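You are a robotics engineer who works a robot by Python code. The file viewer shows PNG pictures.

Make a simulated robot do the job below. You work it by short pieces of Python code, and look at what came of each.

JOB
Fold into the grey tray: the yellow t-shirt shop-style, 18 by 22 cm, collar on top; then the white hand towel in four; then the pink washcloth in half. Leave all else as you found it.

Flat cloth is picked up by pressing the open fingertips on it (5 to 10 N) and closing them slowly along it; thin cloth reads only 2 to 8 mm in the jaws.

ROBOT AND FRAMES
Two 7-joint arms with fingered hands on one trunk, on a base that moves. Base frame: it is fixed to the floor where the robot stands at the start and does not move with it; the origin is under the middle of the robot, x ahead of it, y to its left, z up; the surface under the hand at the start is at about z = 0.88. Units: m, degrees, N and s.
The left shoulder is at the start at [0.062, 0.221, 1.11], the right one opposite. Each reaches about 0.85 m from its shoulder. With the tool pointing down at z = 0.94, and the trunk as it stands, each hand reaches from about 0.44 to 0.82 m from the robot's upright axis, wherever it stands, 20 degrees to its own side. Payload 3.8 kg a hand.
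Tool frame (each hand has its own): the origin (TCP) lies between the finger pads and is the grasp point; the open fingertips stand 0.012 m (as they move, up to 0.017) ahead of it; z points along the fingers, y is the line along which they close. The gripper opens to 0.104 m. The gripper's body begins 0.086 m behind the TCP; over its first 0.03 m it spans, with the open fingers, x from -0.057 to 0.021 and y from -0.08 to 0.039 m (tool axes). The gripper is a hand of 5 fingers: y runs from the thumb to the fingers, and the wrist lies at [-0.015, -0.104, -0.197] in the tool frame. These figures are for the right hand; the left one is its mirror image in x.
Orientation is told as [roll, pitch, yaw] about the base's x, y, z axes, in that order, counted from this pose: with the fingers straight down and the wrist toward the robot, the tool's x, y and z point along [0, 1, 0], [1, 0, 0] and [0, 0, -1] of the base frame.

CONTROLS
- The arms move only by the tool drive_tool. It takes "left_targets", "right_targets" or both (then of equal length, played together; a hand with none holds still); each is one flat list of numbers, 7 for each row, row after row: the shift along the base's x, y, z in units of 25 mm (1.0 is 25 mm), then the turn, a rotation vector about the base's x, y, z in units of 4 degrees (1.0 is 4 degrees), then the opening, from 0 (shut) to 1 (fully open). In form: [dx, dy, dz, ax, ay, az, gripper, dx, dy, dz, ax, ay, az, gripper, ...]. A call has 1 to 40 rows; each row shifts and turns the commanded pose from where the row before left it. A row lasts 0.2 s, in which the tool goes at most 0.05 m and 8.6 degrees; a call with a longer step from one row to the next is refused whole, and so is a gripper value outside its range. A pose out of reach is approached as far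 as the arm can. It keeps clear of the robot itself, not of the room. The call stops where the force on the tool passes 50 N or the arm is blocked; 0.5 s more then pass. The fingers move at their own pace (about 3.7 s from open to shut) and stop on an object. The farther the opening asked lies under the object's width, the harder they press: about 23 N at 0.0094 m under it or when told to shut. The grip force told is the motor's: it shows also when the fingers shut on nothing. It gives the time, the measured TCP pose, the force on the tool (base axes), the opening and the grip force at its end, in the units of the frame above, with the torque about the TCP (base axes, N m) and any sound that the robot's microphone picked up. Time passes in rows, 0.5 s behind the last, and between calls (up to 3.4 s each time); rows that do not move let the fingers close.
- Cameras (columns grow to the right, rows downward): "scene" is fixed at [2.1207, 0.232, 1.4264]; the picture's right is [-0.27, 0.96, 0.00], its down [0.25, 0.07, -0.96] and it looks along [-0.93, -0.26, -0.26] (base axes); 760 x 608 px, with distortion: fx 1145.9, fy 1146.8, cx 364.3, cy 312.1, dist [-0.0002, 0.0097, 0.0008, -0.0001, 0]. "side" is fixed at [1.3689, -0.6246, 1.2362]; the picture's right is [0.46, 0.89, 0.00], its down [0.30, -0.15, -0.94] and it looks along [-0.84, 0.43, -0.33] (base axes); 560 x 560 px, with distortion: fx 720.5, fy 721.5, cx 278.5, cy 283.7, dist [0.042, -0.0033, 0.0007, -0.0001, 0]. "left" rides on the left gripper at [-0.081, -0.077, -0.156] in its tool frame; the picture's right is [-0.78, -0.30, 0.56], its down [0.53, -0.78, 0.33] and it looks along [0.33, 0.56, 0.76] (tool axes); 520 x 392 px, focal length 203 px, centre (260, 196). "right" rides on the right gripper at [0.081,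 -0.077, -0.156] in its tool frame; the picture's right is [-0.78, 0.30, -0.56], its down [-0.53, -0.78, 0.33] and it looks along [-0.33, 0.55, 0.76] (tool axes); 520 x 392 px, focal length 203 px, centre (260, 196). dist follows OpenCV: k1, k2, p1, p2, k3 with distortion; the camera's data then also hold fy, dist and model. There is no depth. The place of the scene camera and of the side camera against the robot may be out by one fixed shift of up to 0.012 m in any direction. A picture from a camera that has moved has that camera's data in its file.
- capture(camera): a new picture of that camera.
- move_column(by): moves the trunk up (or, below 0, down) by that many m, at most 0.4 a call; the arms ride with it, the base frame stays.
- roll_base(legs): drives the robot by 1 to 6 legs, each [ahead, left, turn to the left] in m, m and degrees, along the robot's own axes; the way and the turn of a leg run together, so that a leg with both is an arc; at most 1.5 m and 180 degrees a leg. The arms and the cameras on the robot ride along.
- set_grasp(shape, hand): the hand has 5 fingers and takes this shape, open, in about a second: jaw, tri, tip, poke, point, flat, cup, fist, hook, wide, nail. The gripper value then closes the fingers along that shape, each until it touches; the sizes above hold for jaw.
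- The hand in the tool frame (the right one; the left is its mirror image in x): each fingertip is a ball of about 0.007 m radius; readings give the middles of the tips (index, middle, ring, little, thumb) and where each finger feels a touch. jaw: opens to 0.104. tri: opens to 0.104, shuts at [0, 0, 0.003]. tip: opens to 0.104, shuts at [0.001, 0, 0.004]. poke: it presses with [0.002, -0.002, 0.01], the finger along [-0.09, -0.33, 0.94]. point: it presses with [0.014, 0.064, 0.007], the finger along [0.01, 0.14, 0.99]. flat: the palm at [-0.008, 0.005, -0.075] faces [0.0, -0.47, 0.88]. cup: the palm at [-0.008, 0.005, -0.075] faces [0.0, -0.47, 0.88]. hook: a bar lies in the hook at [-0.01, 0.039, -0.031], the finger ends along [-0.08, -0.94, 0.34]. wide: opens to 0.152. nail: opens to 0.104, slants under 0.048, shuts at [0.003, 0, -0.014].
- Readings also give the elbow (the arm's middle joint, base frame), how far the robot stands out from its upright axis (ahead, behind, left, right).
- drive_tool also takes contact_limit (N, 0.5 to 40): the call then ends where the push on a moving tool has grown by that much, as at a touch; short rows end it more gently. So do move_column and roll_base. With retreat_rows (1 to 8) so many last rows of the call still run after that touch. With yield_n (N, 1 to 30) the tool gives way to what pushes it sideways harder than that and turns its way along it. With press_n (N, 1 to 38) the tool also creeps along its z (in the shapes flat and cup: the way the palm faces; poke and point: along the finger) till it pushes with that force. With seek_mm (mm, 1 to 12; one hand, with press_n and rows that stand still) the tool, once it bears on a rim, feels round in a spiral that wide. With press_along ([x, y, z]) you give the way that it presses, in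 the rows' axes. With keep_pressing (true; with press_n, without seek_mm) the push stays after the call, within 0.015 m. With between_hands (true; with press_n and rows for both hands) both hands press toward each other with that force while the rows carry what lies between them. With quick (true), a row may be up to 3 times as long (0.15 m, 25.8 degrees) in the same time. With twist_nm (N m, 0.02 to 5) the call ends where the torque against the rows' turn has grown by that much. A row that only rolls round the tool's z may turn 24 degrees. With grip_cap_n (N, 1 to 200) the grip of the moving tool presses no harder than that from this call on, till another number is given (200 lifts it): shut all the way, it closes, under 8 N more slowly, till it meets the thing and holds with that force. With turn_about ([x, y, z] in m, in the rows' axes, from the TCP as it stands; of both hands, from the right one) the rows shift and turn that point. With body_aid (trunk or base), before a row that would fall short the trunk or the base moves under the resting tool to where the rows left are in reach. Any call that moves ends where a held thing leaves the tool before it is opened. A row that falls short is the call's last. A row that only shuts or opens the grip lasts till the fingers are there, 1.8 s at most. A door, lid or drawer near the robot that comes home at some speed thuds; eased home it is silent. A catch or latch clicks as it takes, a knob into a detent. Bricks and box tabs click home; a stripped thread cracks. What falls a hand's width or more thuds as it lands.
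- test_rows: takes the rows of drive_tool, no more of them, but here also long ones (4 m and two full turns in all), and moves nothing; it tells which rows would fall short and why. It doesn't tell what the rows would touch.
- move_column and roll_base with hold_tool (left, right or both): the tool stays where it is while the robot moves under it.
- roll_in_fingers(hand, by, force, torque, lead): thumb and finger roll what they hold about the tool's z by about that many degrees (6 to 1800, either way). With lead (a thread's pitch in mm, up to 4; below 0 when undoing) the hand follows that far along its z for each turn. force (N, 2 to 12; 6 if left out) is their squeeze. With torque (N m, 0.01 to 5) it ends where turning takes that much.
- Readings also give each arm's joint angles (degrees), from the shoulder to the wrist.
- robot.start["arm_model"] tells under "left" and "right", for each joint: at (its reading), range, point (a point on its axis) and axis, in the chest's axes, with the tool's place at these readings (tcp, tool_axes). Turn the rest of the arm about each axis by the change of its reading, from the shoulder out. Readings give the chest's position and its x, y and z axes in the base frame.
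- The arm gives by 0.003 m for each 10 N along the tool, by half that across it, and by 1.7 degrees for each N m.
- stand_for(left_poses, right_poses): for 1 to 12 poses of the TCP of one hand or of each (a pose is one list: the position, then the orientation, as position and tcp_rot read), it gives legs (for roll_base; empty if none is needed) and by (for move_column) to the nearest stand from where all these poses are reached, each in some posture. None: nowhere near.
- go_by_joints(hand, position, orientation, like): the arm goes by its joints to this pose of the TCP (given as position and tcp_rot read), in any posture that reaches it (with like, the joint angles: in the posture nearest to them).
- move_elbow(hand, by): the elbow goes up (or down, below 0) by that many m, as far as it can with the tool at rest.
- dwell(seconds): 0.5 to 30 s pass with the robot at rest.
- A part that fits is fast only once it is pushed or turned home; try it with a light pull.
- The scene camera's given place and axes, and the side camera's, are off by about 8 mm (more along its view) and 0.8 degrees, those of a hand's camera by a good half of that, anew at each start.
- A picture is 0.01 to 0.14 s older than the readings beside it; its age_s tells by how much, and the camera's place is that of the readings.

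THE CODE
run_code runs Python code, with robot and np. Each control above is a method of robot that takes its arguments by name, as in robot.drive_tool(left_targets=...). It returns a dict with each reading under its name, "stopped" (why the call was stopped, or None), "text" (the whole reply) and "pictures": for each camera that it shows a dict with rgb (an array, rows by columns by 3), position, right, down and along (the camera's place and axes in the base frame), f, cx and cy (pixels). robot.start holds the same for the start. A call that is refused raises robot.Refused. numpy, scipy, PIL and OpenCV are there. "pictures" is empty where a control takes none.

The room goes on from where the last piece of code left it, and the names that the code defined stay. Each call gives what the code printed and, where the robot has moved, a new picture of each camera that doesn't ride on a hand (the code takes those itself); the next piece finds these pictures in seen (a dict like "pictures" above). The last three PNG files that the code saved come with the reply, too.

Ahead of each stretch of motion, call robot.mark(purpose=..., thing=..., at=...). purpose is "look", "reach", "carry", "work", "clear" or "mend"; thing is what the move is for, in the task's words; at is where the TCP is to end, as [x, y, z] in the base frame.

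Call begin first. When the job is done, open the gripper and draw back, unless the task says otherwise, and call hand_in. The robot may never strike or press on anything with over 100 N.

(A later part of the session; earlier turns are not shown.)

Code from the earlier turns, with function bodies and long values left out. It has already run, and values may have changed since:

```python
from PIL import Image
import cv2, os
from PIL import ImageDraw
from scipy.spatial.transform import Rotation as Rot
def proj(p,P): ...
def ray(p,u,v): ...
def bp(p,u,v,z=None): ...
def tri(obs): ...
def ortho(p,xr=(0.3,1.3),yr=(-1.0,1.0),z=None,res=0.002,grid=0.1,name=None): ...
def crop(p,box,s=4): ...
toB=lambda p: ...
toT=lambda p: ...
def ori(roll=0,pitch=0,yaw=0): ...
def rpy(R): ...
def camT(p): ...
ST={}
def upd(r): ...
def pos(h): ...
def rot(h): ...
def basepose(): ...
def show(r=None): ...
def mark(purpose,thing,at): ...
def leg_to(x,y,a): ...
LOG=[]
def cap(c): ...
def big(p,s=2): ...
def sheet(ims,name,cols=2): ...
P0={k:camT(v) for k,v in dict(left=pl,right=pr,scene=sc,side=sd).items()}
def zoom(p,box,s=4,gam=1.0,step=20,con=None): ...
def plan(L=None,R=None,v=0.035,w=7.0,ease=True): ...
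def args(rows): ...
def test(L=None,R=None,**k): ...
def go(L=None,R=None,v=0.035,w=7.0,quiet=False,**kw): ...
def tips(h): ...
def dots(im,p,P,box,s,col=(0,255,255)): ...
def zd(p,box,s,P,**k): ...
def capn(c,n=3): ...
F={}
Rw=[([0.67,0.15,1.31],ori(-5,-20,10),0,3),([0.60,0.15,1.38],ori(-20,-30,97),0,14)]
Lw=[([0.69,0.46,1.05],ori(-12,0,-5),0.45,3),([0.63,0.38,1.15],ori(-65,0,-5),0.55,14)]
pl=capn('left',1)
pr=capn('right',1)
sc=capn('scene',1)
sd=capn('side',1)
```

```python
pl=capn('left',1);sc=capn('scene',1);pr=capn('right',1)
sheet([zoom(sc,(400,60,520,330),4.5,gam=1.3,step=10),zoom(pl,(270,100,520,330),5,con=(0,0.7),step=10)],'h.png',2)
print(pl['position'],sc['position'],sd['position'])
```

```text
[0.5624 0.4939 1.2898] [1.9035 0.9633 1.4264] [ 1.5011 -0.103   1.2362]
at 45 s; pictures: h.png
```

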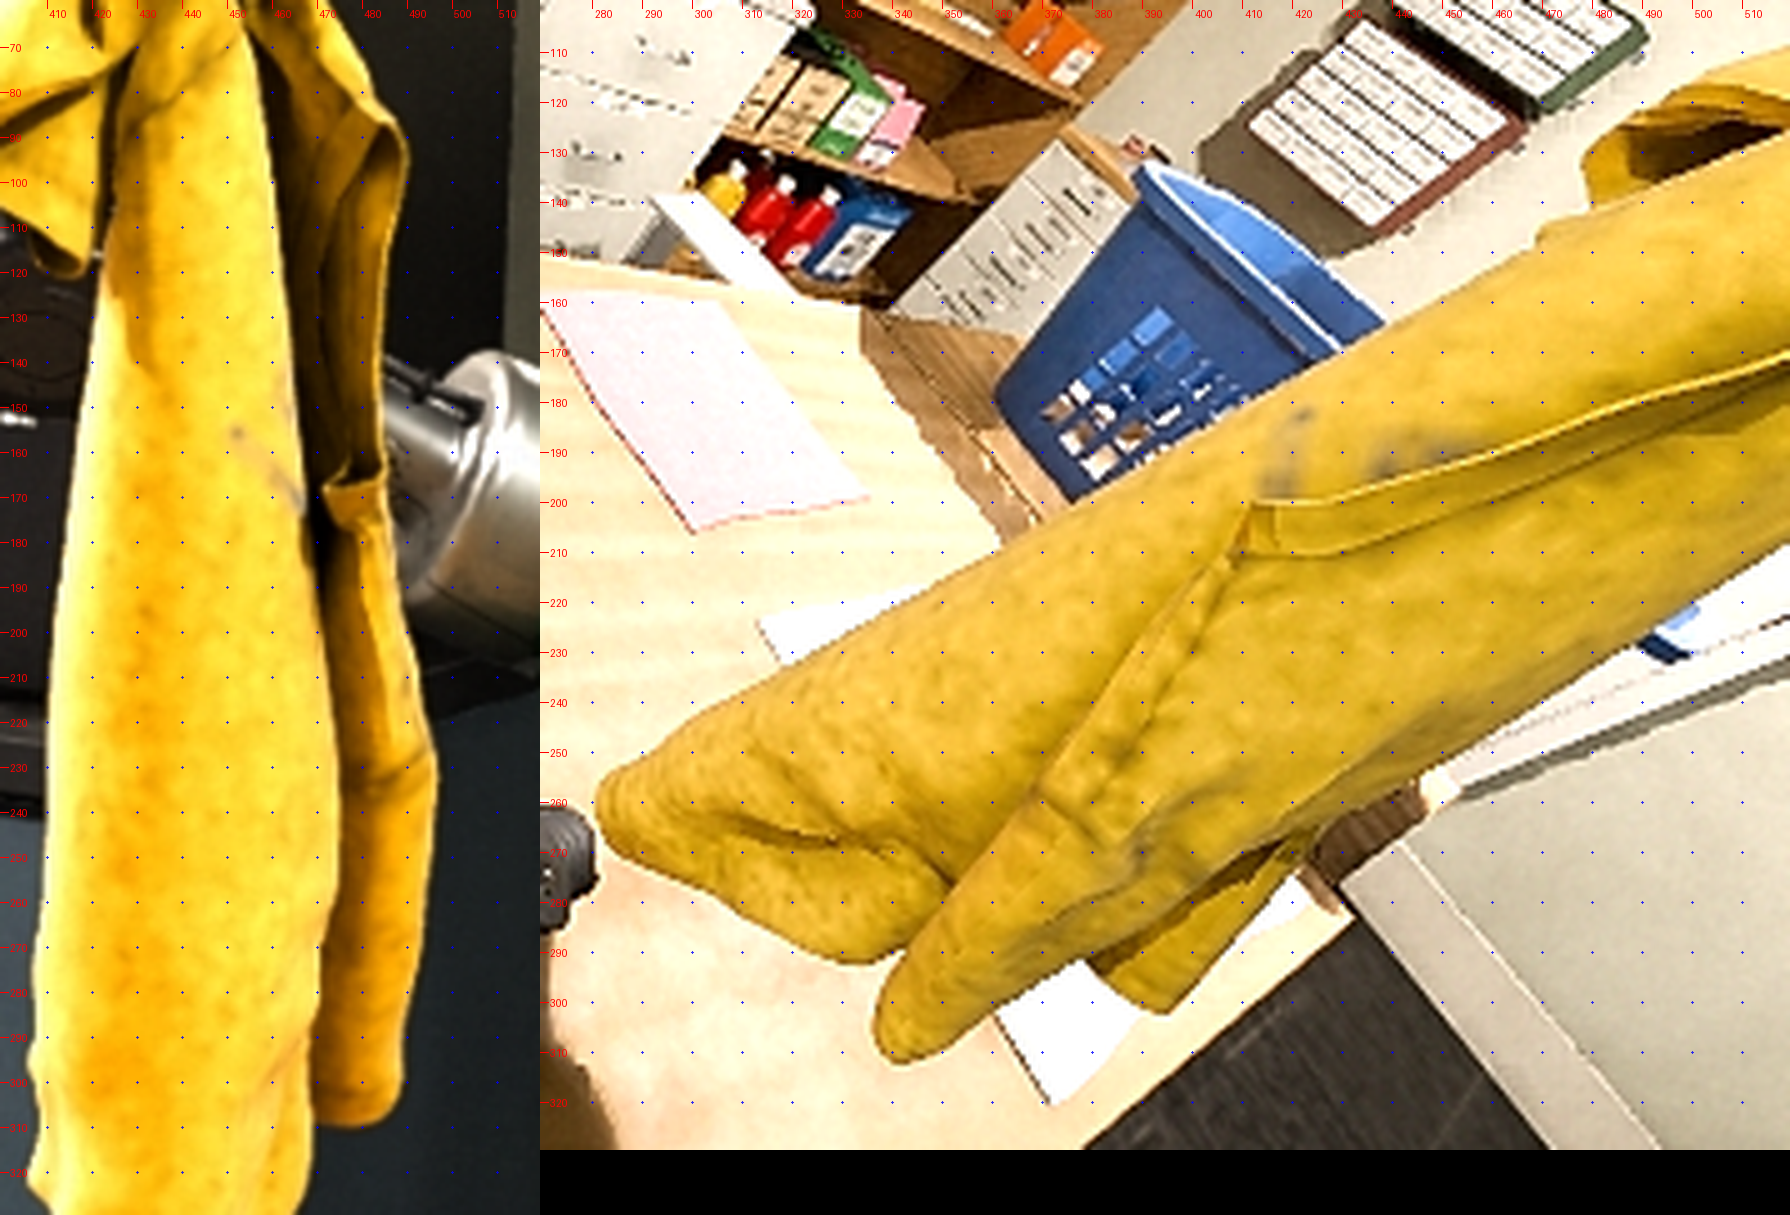

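```python
for n,(a,b) in dict(neckB=((476,168),(412,201)),seam1=((479,178),(408,212)),shB=((485,233),(375,262)),slB=((480,308),(340,310)),tip=((432,383),(281,261))).items():
    X,e=tri([(sc,*a),(pl,*b)]);F[n]=X;print(n,X,np.round(e,4))
# horizontal slice at shoulder height: silhouette rays from the three cameras
import matplotlib; matplotlib.use('Agg'); import matplotlib.pyplot as plt
def ymask(p):
    a=p['rgb'].astype(float); return (a[...,0]>60)&(a[...,2]<0.45*a[...,0])&(a[...,1]>0.55*a[...,0])&(a[...,1]<1.05*a[...,0])
fig,ax=plt.subplots(1,3,figsize=(18,6))
sd=capn('side',1)
for k,z in enumerate((1.17,1.135,1.08)):
    xs=np.arange(0.48,0.72,0.002);ys=np.arange(0.05,0.3,0.002);X,Y=np.meshgrid(xs,ys,indexing='ij');P=np.stack([X,Y,X*0+z],-1)
    cnt=[]
    for p in (sc,sd,pl):
        uv=proj(p,P).astype(np.float32); cnt.append(cv2.remap(ymask(p).astype(np.float32),uv[...,0],uv[...,1],cv2.INTER_LINEAR))
    ax[k].imshow(np.stack(cnt,-1)[::-1,::-1],extent=(0.3,0.05,0.48,0.72)); ax[k].plot(F['shB'][1],F['shB'][0],'ko');ax[k].plot(F['neckB'][1],F['neckB'][0],'kx');ax[k].set_title(str(z))
plt.tight_layout();plt.savefig('i.png')
```

```text
neckB [0.6111 0.2046 1.2209] [0.0009 0.0009]
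seam1 [0.6032 0.2046 1.2082] [0.0004 0.0004]
shB [0.572  0.1974 1.1304] [0.0017 0.0017]
slB [0.5318 0.1702 1.0117] [0.0006 0.0006]
tip [0.6589 0.1748 0.9326] [0.0021 0.0021]
Traceback (most recent call last):
  File "code26", line 5, in <module>
    import matplotlib; matplotlib.use('Agg'); import matplotlib.pyplot as plt
    ^^^^^^^^^^^^^^^^^
ModuleNotFoundError: No module named 'matplotlib'
at 45 s; pictures: none, as the robot has not moved
```

```python
def ymask(p):
    a=p['rgb'].astype(float); return (a[...,0]>60)&(a[...,2]<0.45*a[...,0])&(a[...,1]>0.55*a[...,0])&(a[...,1]<1.05*a[...,0])
sd=capn('side',1);pr=capn('right',1)
ims=[]
for k,z in enumerate((1.17,1.135,1.08)):
    q=[]
    for p in (sc,sd,pl):
        pp=dict(p);pp['rgb']=np.repeat((ymask(p)*255).astype(np.uint8)[...,None],3,2)
        q.append(np.array(ortho(pp,(0.46,0.72),(0.05,0.3),z=z,res=0.0005,grid=0))[...,0])
    im=Image.fromarray(np.stack(q,-1));d=ImageDraw.Draw(im)
    for n in('shB','neckB','slB'):
        c=((0.3-F[n][1])/0.0005,(0.72-F[n][0])/0.0005);d.ellipse([c[0]-4,c[1]-4,c[0]+4,c[1]+4],fill=(0,0,0));d.text(c,'  '+n,fill=(0,0,0))
    ims.append(im)
ims.append(zd(pr,(0,190,290,392),5,np.array([F[n] for n in('shB','neckB','slB','tip')]),con=(0,0.8)))
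sheet(ims,'i.png',3)
```

```text
at 45 s; pictures: i.png
```

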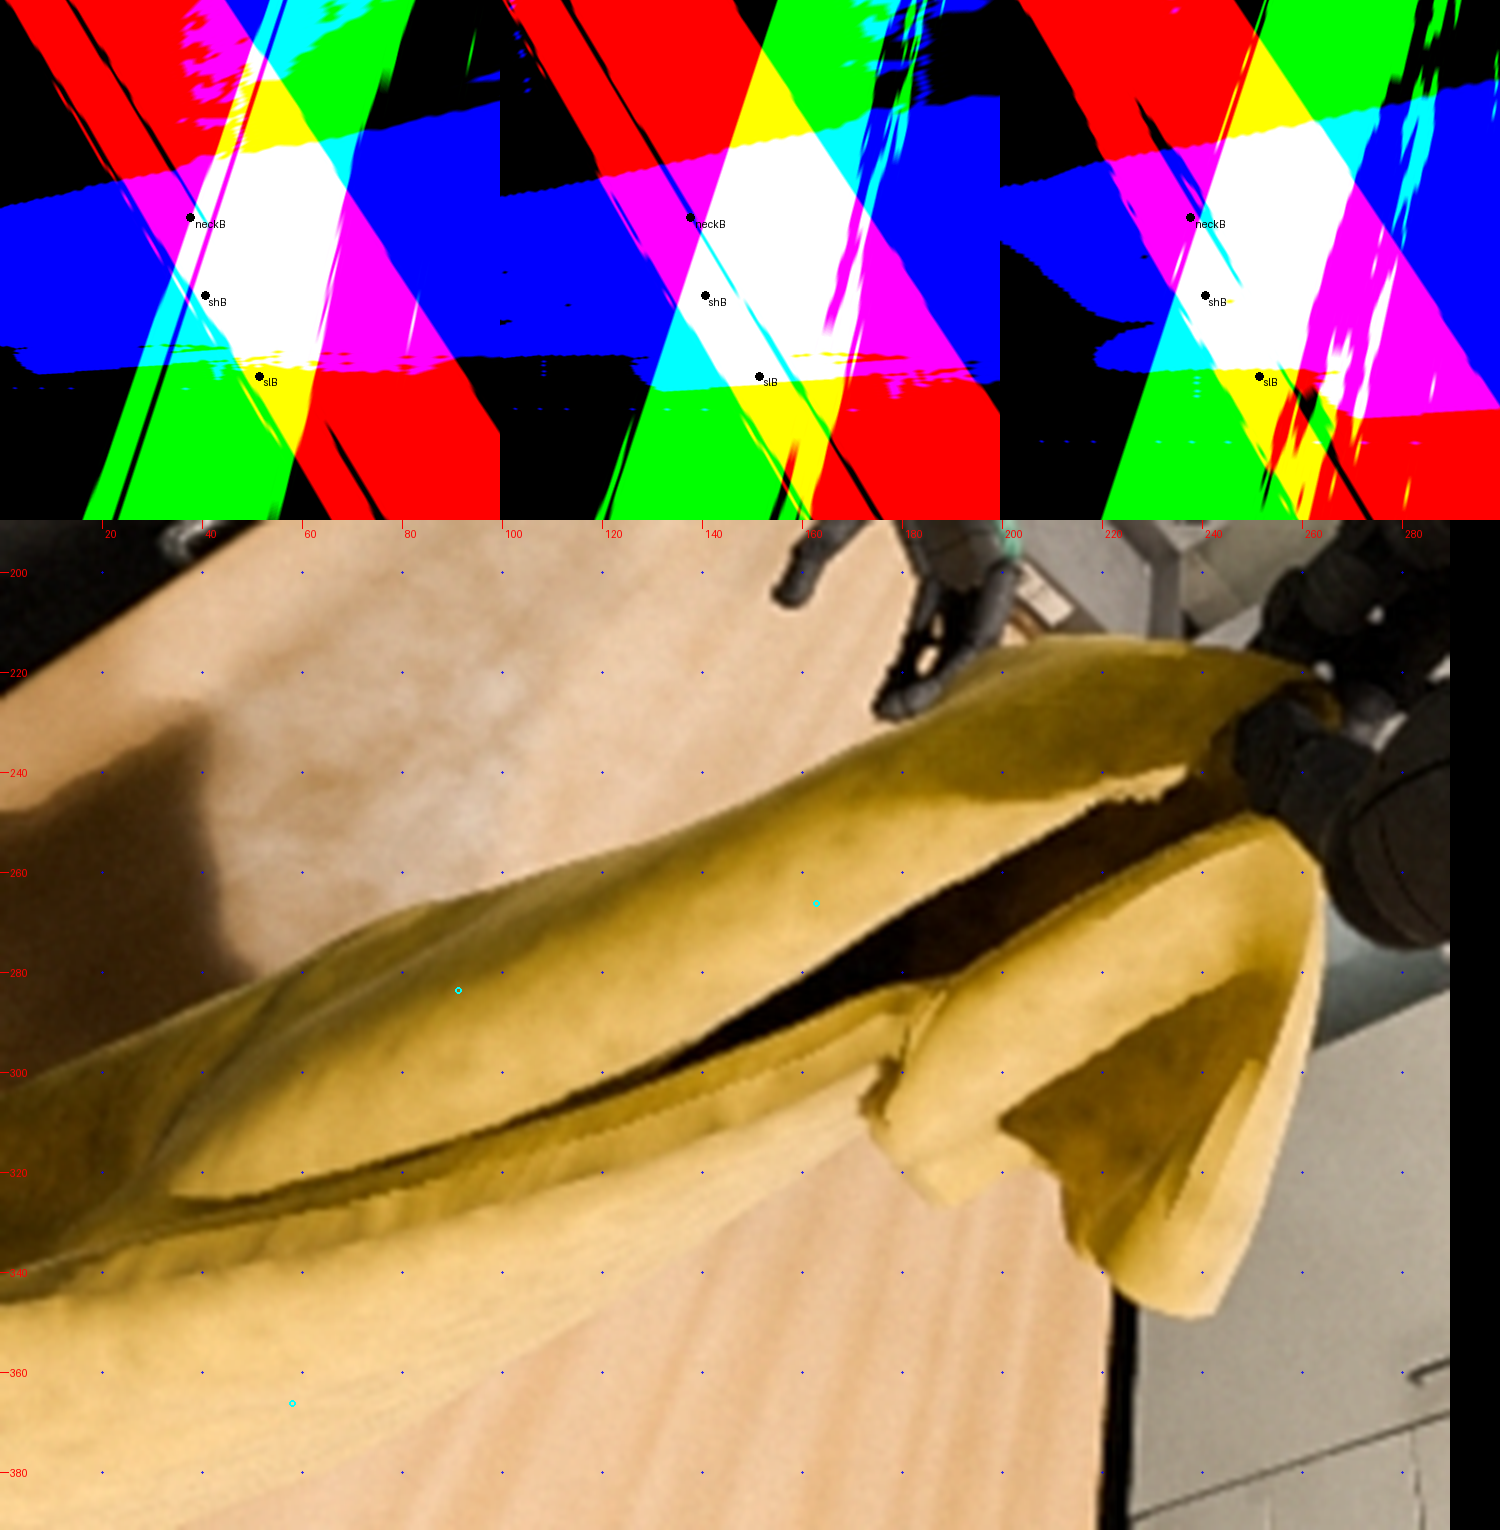

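```python
Rb=ori(-75,0,-42); gb=np.array([0.551,0.192,1.135]); pre=gb-0.06*Rb[:,2]
test(L=[(pre,Rb,0.36),(gb,Rb,0.36)])
mark('reach','yellow t-shirt',gb)
go(L=[(pre+[0.012,0.04,0.003],Rb,0.36),(pre,Rb,0.36,2)],v=0.03)
pl=capn('left',1);sc=capn('scene',1);pr=capn('right',1)
TT=np.vstack([tips('left')+gb-pre,F['shB']])
sheet([zd(sc,(420,120,600,330),4.5,TT,gam=1.1,step=10),zd(pl,(200,100,460,380),4,TT,con=(0,0.7),step=20)],'j.png',2)
```

```text
8 rows: every row is in reach
left fingertips at the last pose, as now bent (base frame): [[0.595, -0.048, 1.14], [0.599, -0.047, 1.124], [0.606, -0.043, 1.109], [0.621, -0.038, 1.097], [0.564, 0.016, 1.135]]
t 47.6 stopped None base [ 0.084  0.308 -0.4  ] chest [0.107 0.31  1.119]
left [0.59   0.2339 1.1509] [-74.9   0.4 -41.8] F [-0.7 -4.6  1.4] w 0.0381 g 0.0 q [87.0, 29.3, -57.1, 82.3, 130.9, -58.5, 29.0] elb [0.41 0.65 1.06]
right [0.5995 0.1501 1.3804] [-19.7 -30.1  96.8] F [-0.8  0.4 -1.3] w 0.0066 g 23.0 q [-48.5, 142.6, 113.8, 50.7, 141.0, -90.0, -55.1] elb [ 0.35 -0.07  1.25]
["left joints allow a turn about the tool's z of: [90.0, -100.0]"]
at 48 s; pictures: scene, side, j.png
```

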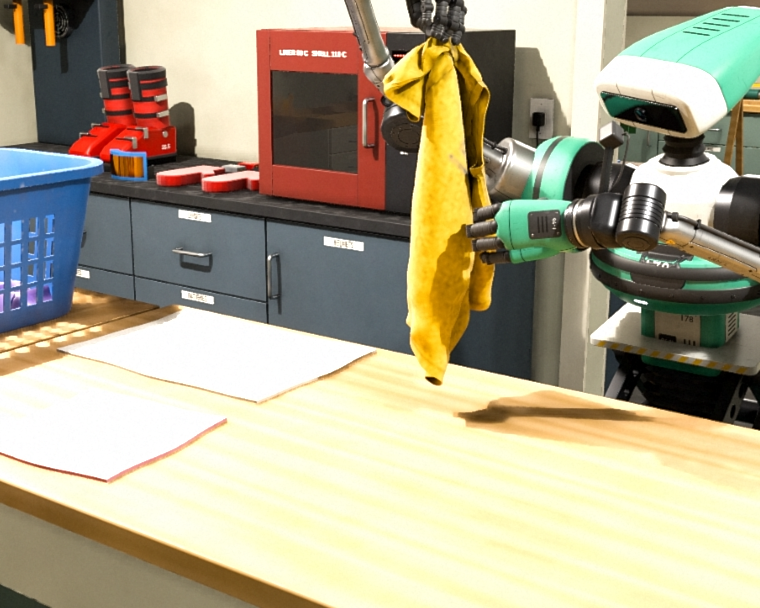

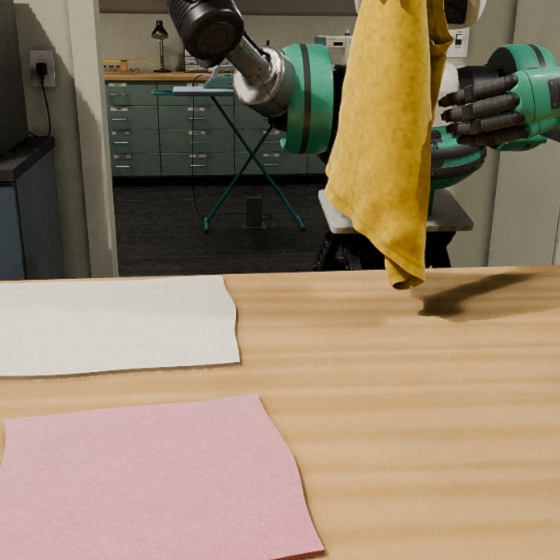

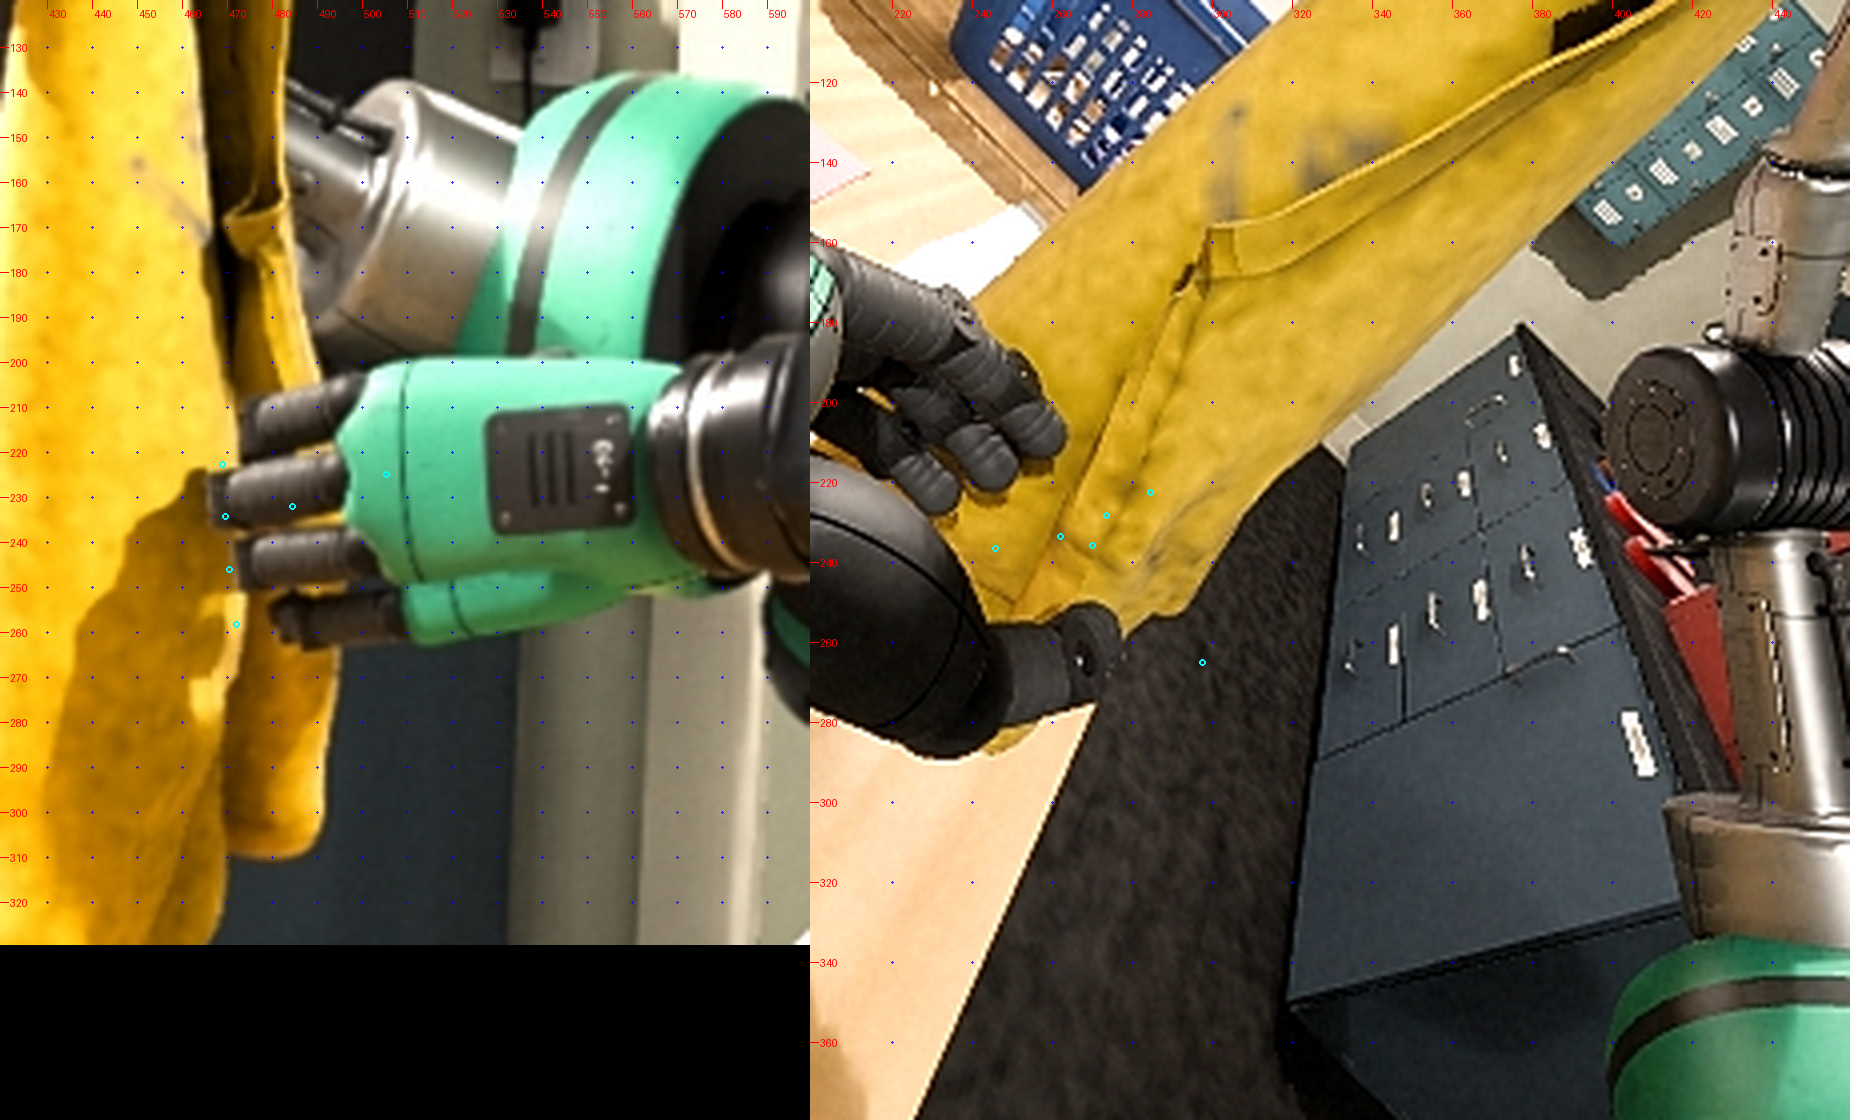

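```python
gb2=gb+0.002*Rb[:,1]
go(L=[(gb2,Rb,0.36,4),(None,None,0.0,1),(None,None,0,2)])
print(ST['left_fingertips'])
pl=capn('left',1);sc=capn('scene',1);pr=capn('right',1)
sheet([zoom(sc,(400,120,580,330),4.5,gam=1.1,step=10),zoom(pl,(180,100,440,380),4,con=(0,0.7),step=20)],'k.png',2)
```

```text
t 52.1 stopped None base [ 0.084  0.308 -0.4  ] chest [0.107 0.31  1.119]
left [0.5526 0.1915 1.1349] [-75.   -0.  -42.2] F [-0.3 -3.8  1.4] w 0.0 g 23.4 q [85.2, 28.6, -60.1, 90.8, 127.1, -50.3, 33.2] elb [0.41 0.65 1.06]
right [0.5996 0.1502 1.3805] [-19.7 -30.1  96.8] F [-0.7  0.5 -1.6] w 0.0066 g 22.7 q [-48.4, 142.6, 113.8, 50.6, 141.0, -90.0, -55.1] elb [ 0.35 -0.07  1.25]
['left_mean force: [-1.69, -3.49, 1.21]', 'right_mean force: [-0.57, 0.69, -1.55]', "left joints allow a turn about the tool's z of: [110.0, -110.0]"]
[[-0.008, 0.0046, 0.005], [0.0122, 0.0018, 0.0047], [0.027, 0.0004, 0.0], [0.043, 0.0024, -0.0126], [-0.0005, -0.0071, 0.0036]]
at 53 s; pictures: scene, side, k.png
```

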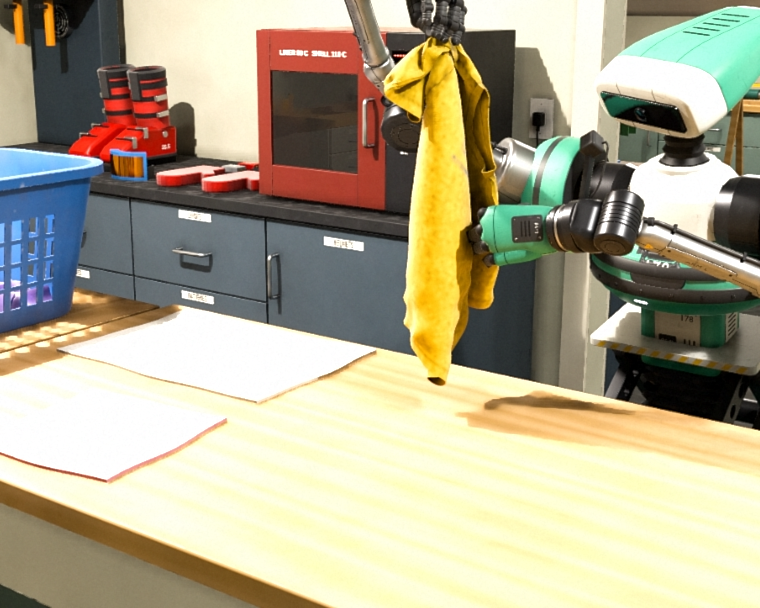

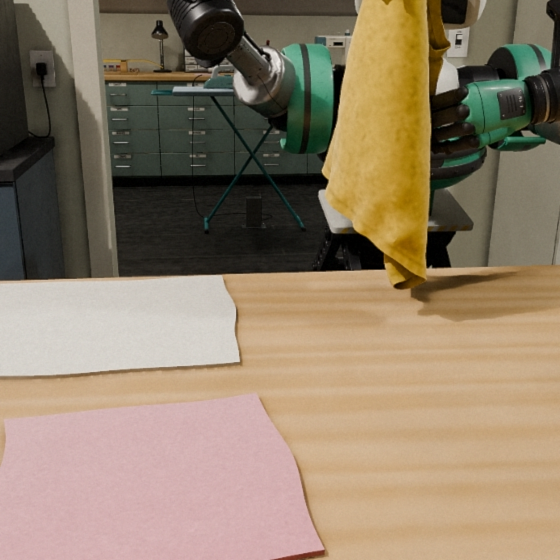

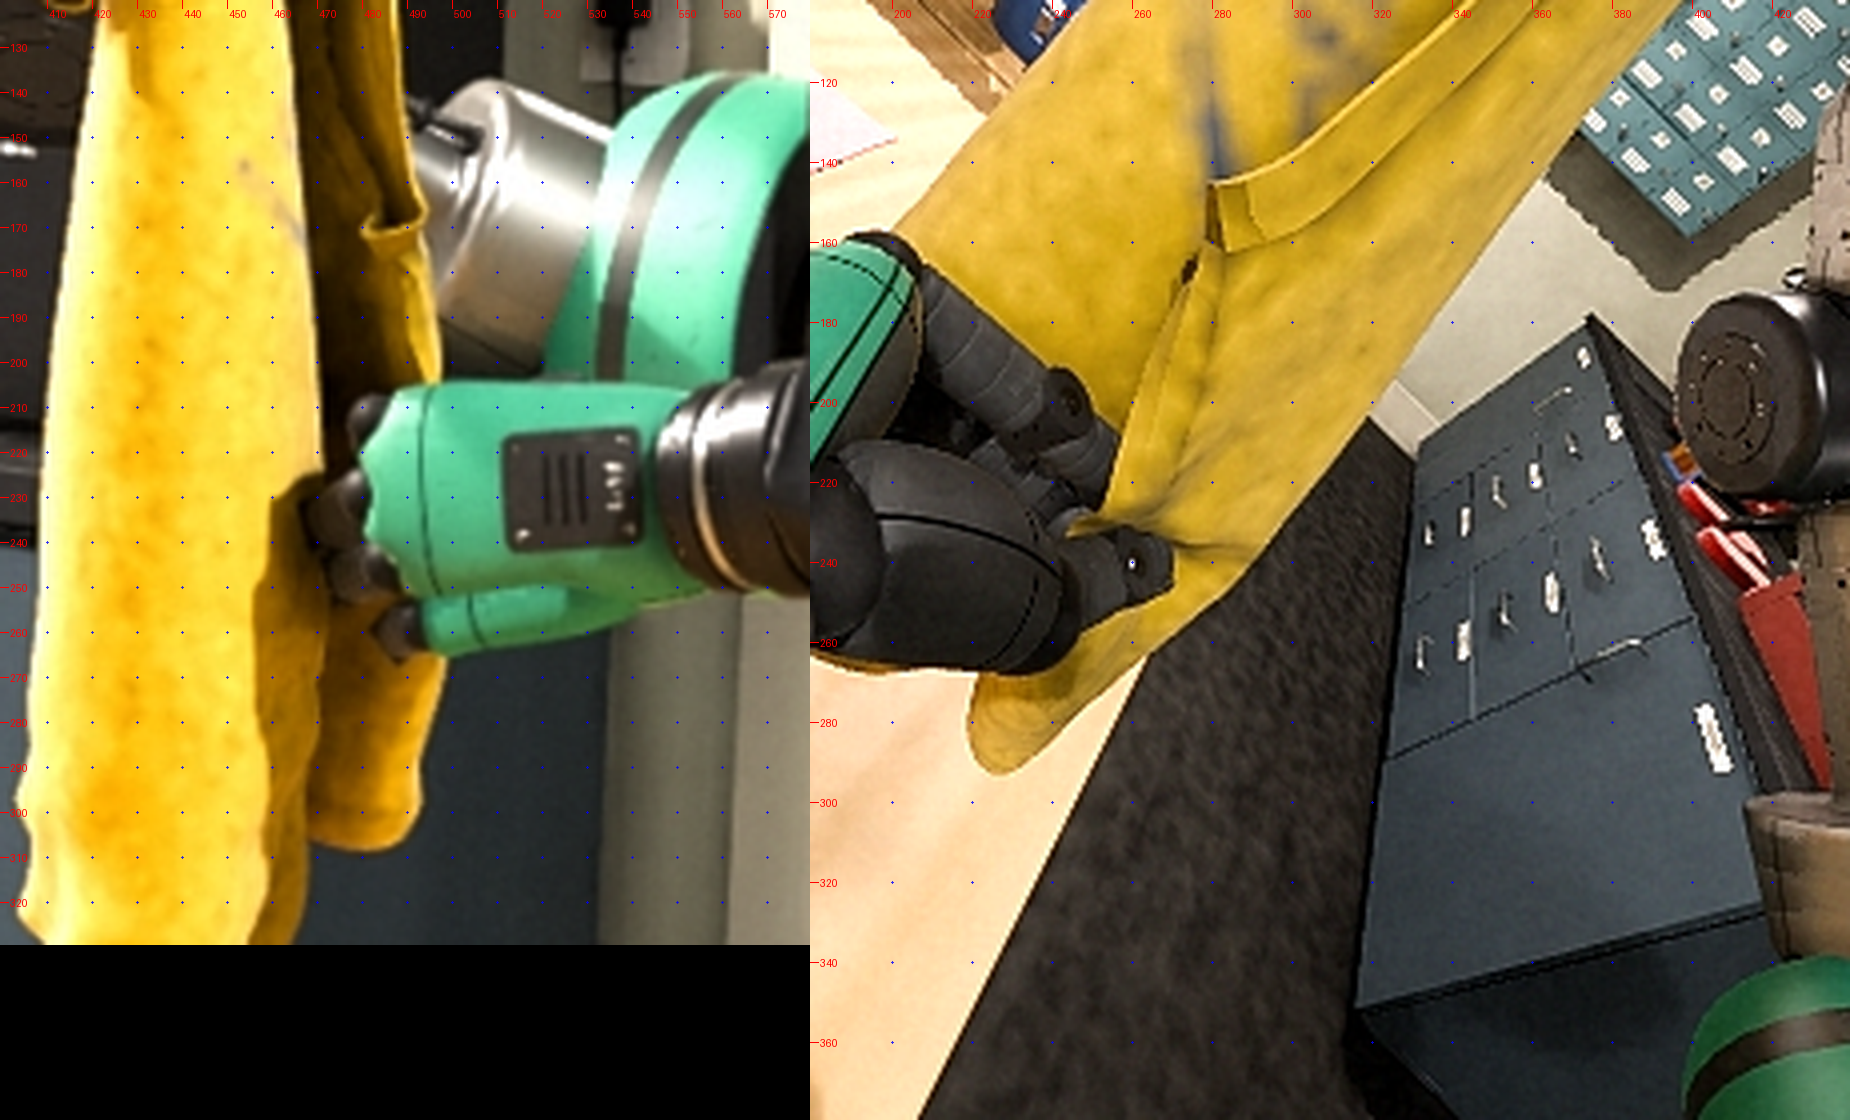

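```python
def vert(p,n,yr=(-0.6,0.8),zr=(0,0.92),res=0.002,gam=0.45):
    ys=np.arange(yr[1],yr[0],-res);zs=np.arange(zr[1],zr[0],-res);Z,Y=np.meshgrid(zs,ys,indexing='ij')
    uv=proj(p,np.stack([Y*0+n,Y,Z],-1)).astype(np.float32); im=cv2.remap(p['rgb'],uv[...,0],uv[...,1],cv2.INTER_CUBIC)
    return Image.fromarray(((im/255.)**gam*255).astype(np.uint8))
prs=[p for c,p in LOG if c=='right']; pls=[p for c,p in LOG if c=='left']
sheet([zoom(prs[1],(0,130,300,392),3,gam=0.4),zoom(P0['left'],(220,200,520,392),3,gam=0.4),vert(prs[1],0.48),vert(P0['left'],0.48)],'m.png',2)
def relpose(p,R,B):
    b=basepose(); M=Rot.from_euler('z',b[2]-B[2],degrees=True).as_matrix()
    return M@(np.array(p)-[B[0],B[1],0])+[b[0],b[1],0], M@R
def ori2(yaw,tilt,tdir=0):
    # yaw about vertical, then lean so that the fingers point toward azimuth tdir
    ax=np.array([np.sin(np.radians(tdir)),-np.cos(np.radians(tdir)),0]); return Rot.from_rotvec(ax*np.radians(tilt)).as_matrix()@ori(0,0,yaw)
print(ori2(0,30)[:,2])
mid=([0.55,0.36,1.22],ori(-45,-5,-35),0),([0.56,0.16,1.37],ori(-10,-25,70),0)
for x in (0.50,0.54,0.58):
    test(L=[mid[0],([x,0.44,1.35],ori2(-30,25,-40),0)],R=[mid[1],([x,0.18,1.35],ori2(45,25,40),0)])
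```

```text
[ 0.5    0.    -0.866]
13 rows: every row is in reach
left fingertips at the last pose, as now bent (base frame): [[0.621, 0.228, 1.349], [0.634, 0.24, 1.346], [0.643, 0.252, 1.348], [0.654, 0.265, 1.359], [0.619, 0.24, 1.345]]
right fingertips at the last pose, as now bent (base frame): [[0.54, 0.005, 1.351], [0.543, -0.014, 1.352], [0.547, -0.029, 1.354], [0.549, -0.045, 1.366], [0.53, -0.005, 1.351]]
13 rows: every row is in reach
left fingertips at the last pose, as now bent (base frame): [[0.658, 0.214, 1.349], [0.672, 0.226, 1.346], [0.681, 0.238, 1.348], [0.692, 0.251, 1.359], [0.657, 0.226, 1.345]]
right fingertips at the last pose, as now bent (base frame): [[0.577, -0.009, 1.351], [0.58, -0.028, 1.352], [0.584, -0.043, 1.354], [0.587, -0.059, 1.366], [0.567, -0.019, 1.351]]
13 rows: every row is in reach
left fingertips at the last pose, as now bent (base frame): [[0.695, 0.2, 1.349], [0.709, 0.212, 1.346], [0.718, 0.224, 1.348], [0.729, 0.237, 1.359], [0.694, 0.212, 1.345]]
right fingertips at the last pose, as now bent (base frame): [[0.615, -0.023, 1.351], [0.618, -0.042, 1.352], [0.622, -0.057, 1.354], [0.624, -0.073, 1.366], [0.605, -0.033, 1.351]]
at 53 s; pictures: scene, side, m.png
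```

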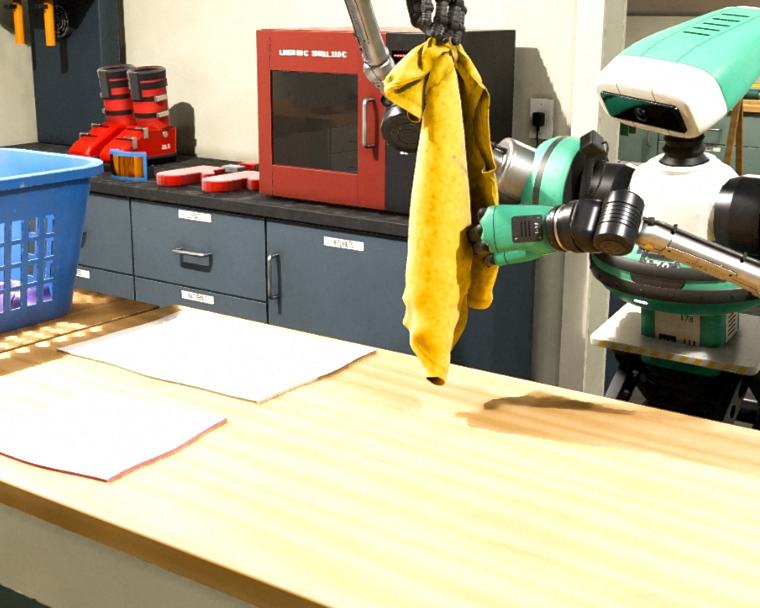

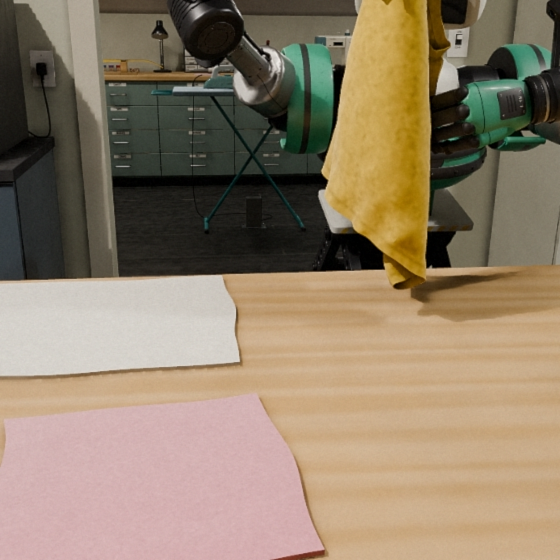

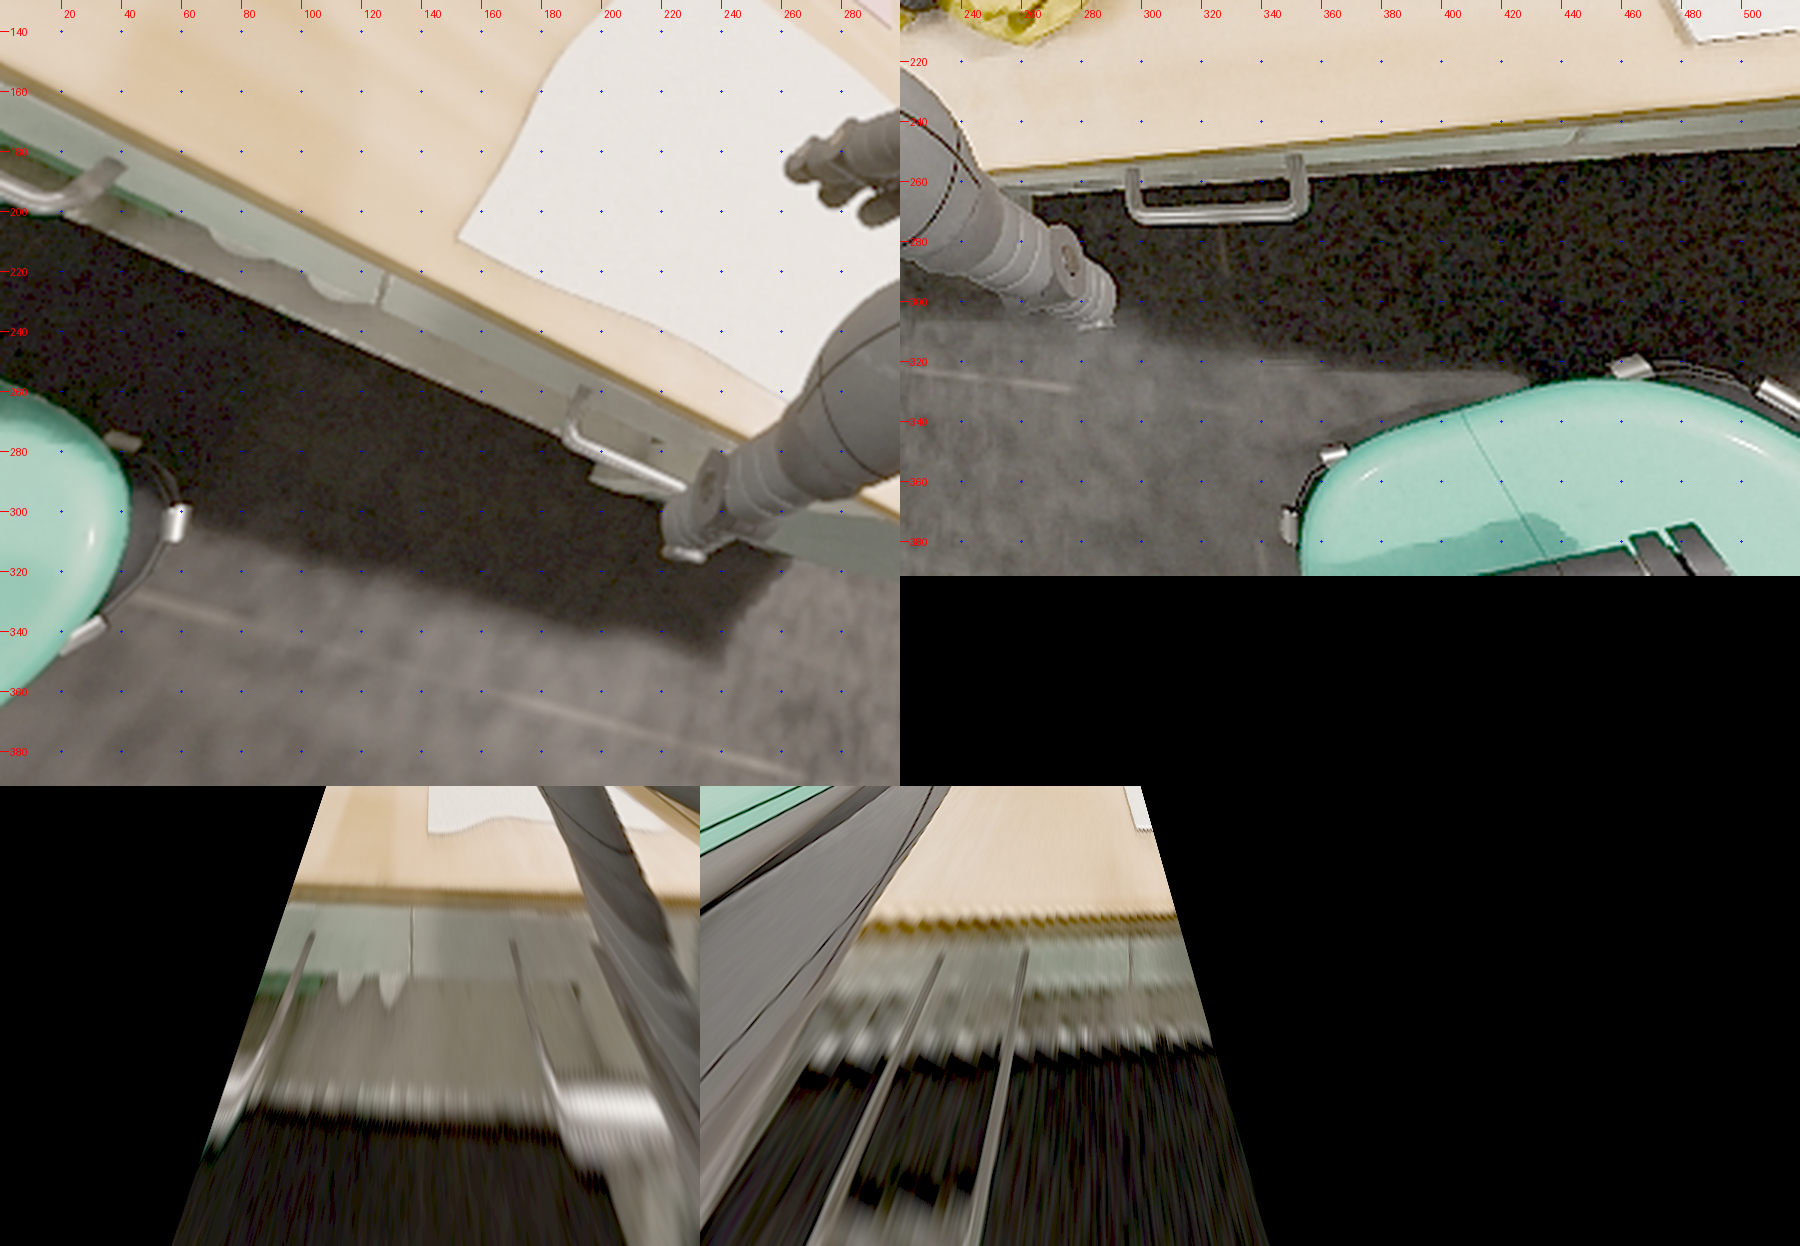

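```python
print([bp(prs[1],60,305,z)[:2]-basepose()[:2] for z in(0.05,0.1,0.15)],[bp(prs[1],36,276,z)[:2]-basepose()[:2] for z in(0.05,0.1,0.15)])
for x in (0.44,0.46,0.48):
    test(L=[mid[0],([x,0.438,1.35],ori2(-30,20,-50),0)],R=[mid[1],([x,0.182,1.35],ori2(45,20,50),0)])
```

```text
[array([ 0.1479, -0.2635]), array([ 0.1526, -0.2683]), array([ 0.1573, -0.2731])] [array([ 0.211 , -0.1333]), array([ 0.2131, -0.1436]), array([ 0.2152, -0.1538])]
12 rows: every row is in reach
left fingertips at the last pose, as now bent (base frame): [[0.564, 0.247, 1.349], [0.577, 0.26, 1.345], [0.587, 0.271, 1.347], [0.599, 0.283, 1.357], [0.562, 0.259, 1.345]]
right fingertips at the last pose, as now bent (base frame): [[0.484, 0.028, 1.351], [0.488, 0.01, 1.351], [0.492, -0.006, 1.352], [0.496, -0.022, 1.363], [0.475, 0.018, 1.352]]
12 rows: every row is in reach
left fingertips at the last pose, as now bent (base frame): [[0.582, 0.24, 1.349], [0.596, 0.252, 1.345], [0.605, 0.264, 1.347], [0.617, 0.276, 1.357], [0.581, 0.252, 1.345]]
right fingertips at the last pose, as now bent (base frame): [[0.503, 0.021, 1.351], [0.506, 0.002, 1.351], [0.511, -0.013, 1.352], [0.515, -0.029, 1.363], [0.493, 0.011, 1.352]]
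12 rows: every row is in reach
left fingertips at the last pose, as now bent (base frame): [[0.601, 0.233, 1.349], [0.615, 0.246, 1.345], [0.624, 0.257, 1.347], [0.637, 0.27, 1.357], [0.6, 0.246, 1.345]]
right fingertips at the last pose, as now bent (base frame): [[0.522, 0.013, 1.351], [0.525, -0.005, 1.351], [0.529, -0.02, 1.352], [0.533, -0.037, 1.363], [0.512, 0.003, 1.352]]
at 53 s; pictures: scene, side
```

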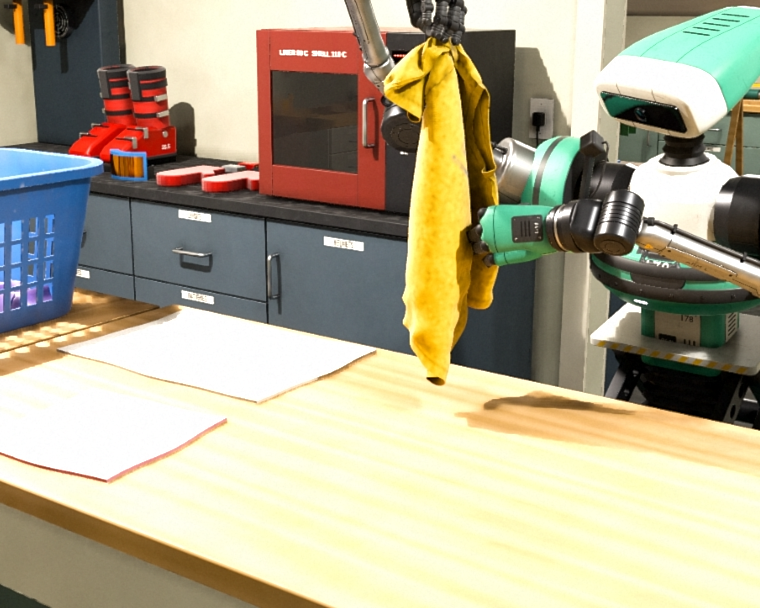

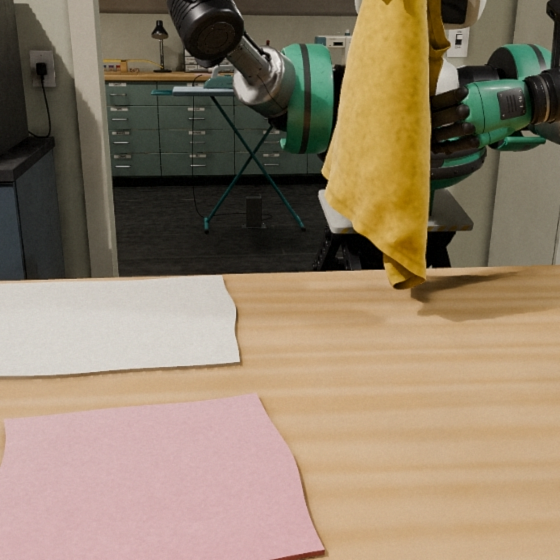

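```python
mark('work','yellow t-shirt',[0.46,0.438,1.35])
go(L=[mid[0]+(8,),([0.46,0.438,1.35],ori2(-30,20,-50),0,8)],R=[mid[1]+(8,),([0.46,0.182,1.35],ori2(45,20,50),0,8)])
for i in range(3): robot.capture(camera='side')
pl=capn('left',1);pr=capn('right',1);sc=capn('scene',1);sd=capn('side',1)
sheet([zoom(sc,(360,0,740,440),2.4,gam=1.5),zoom(sd,(260,0,560,300),3.2,con=(0.0,0.8)),big(pl,1.6),big(pr,1.6)],'n.png',2)
```

```text
t 56.5 stopped None base [ 0.084  0.308 -0.4  ] chest [0.107 0.31  1.119]
left [0.4591 0.4381 1.3499] [ -7.1 -18.9 -28.7] F [ 0.1 -1.2 -0.4] w 0.0 g 23.0 q [134.6, 52.3, -52.6, 103.3, 104.2, -93.8, 38.4] elb [0.3  0.75 1.24]
right [0.4598 0.1823 1.3496] [  1.6 -19.9  44.6] F [-0.5  0.2 -0.7] w 0.0066 g 23.1 q [-30.2, 122.7, 104.7, 100.1, 121.4, -79.8, 16.9] elb [ 0.25 -0.14  1.25]
["left joints allow a turn about the tool's z of: [100.0, -70.0]", "right joints allow a turn about the tool's z of: [90.0, -90.0]"]
at 57 s; pictures: scene, side, n.png
```

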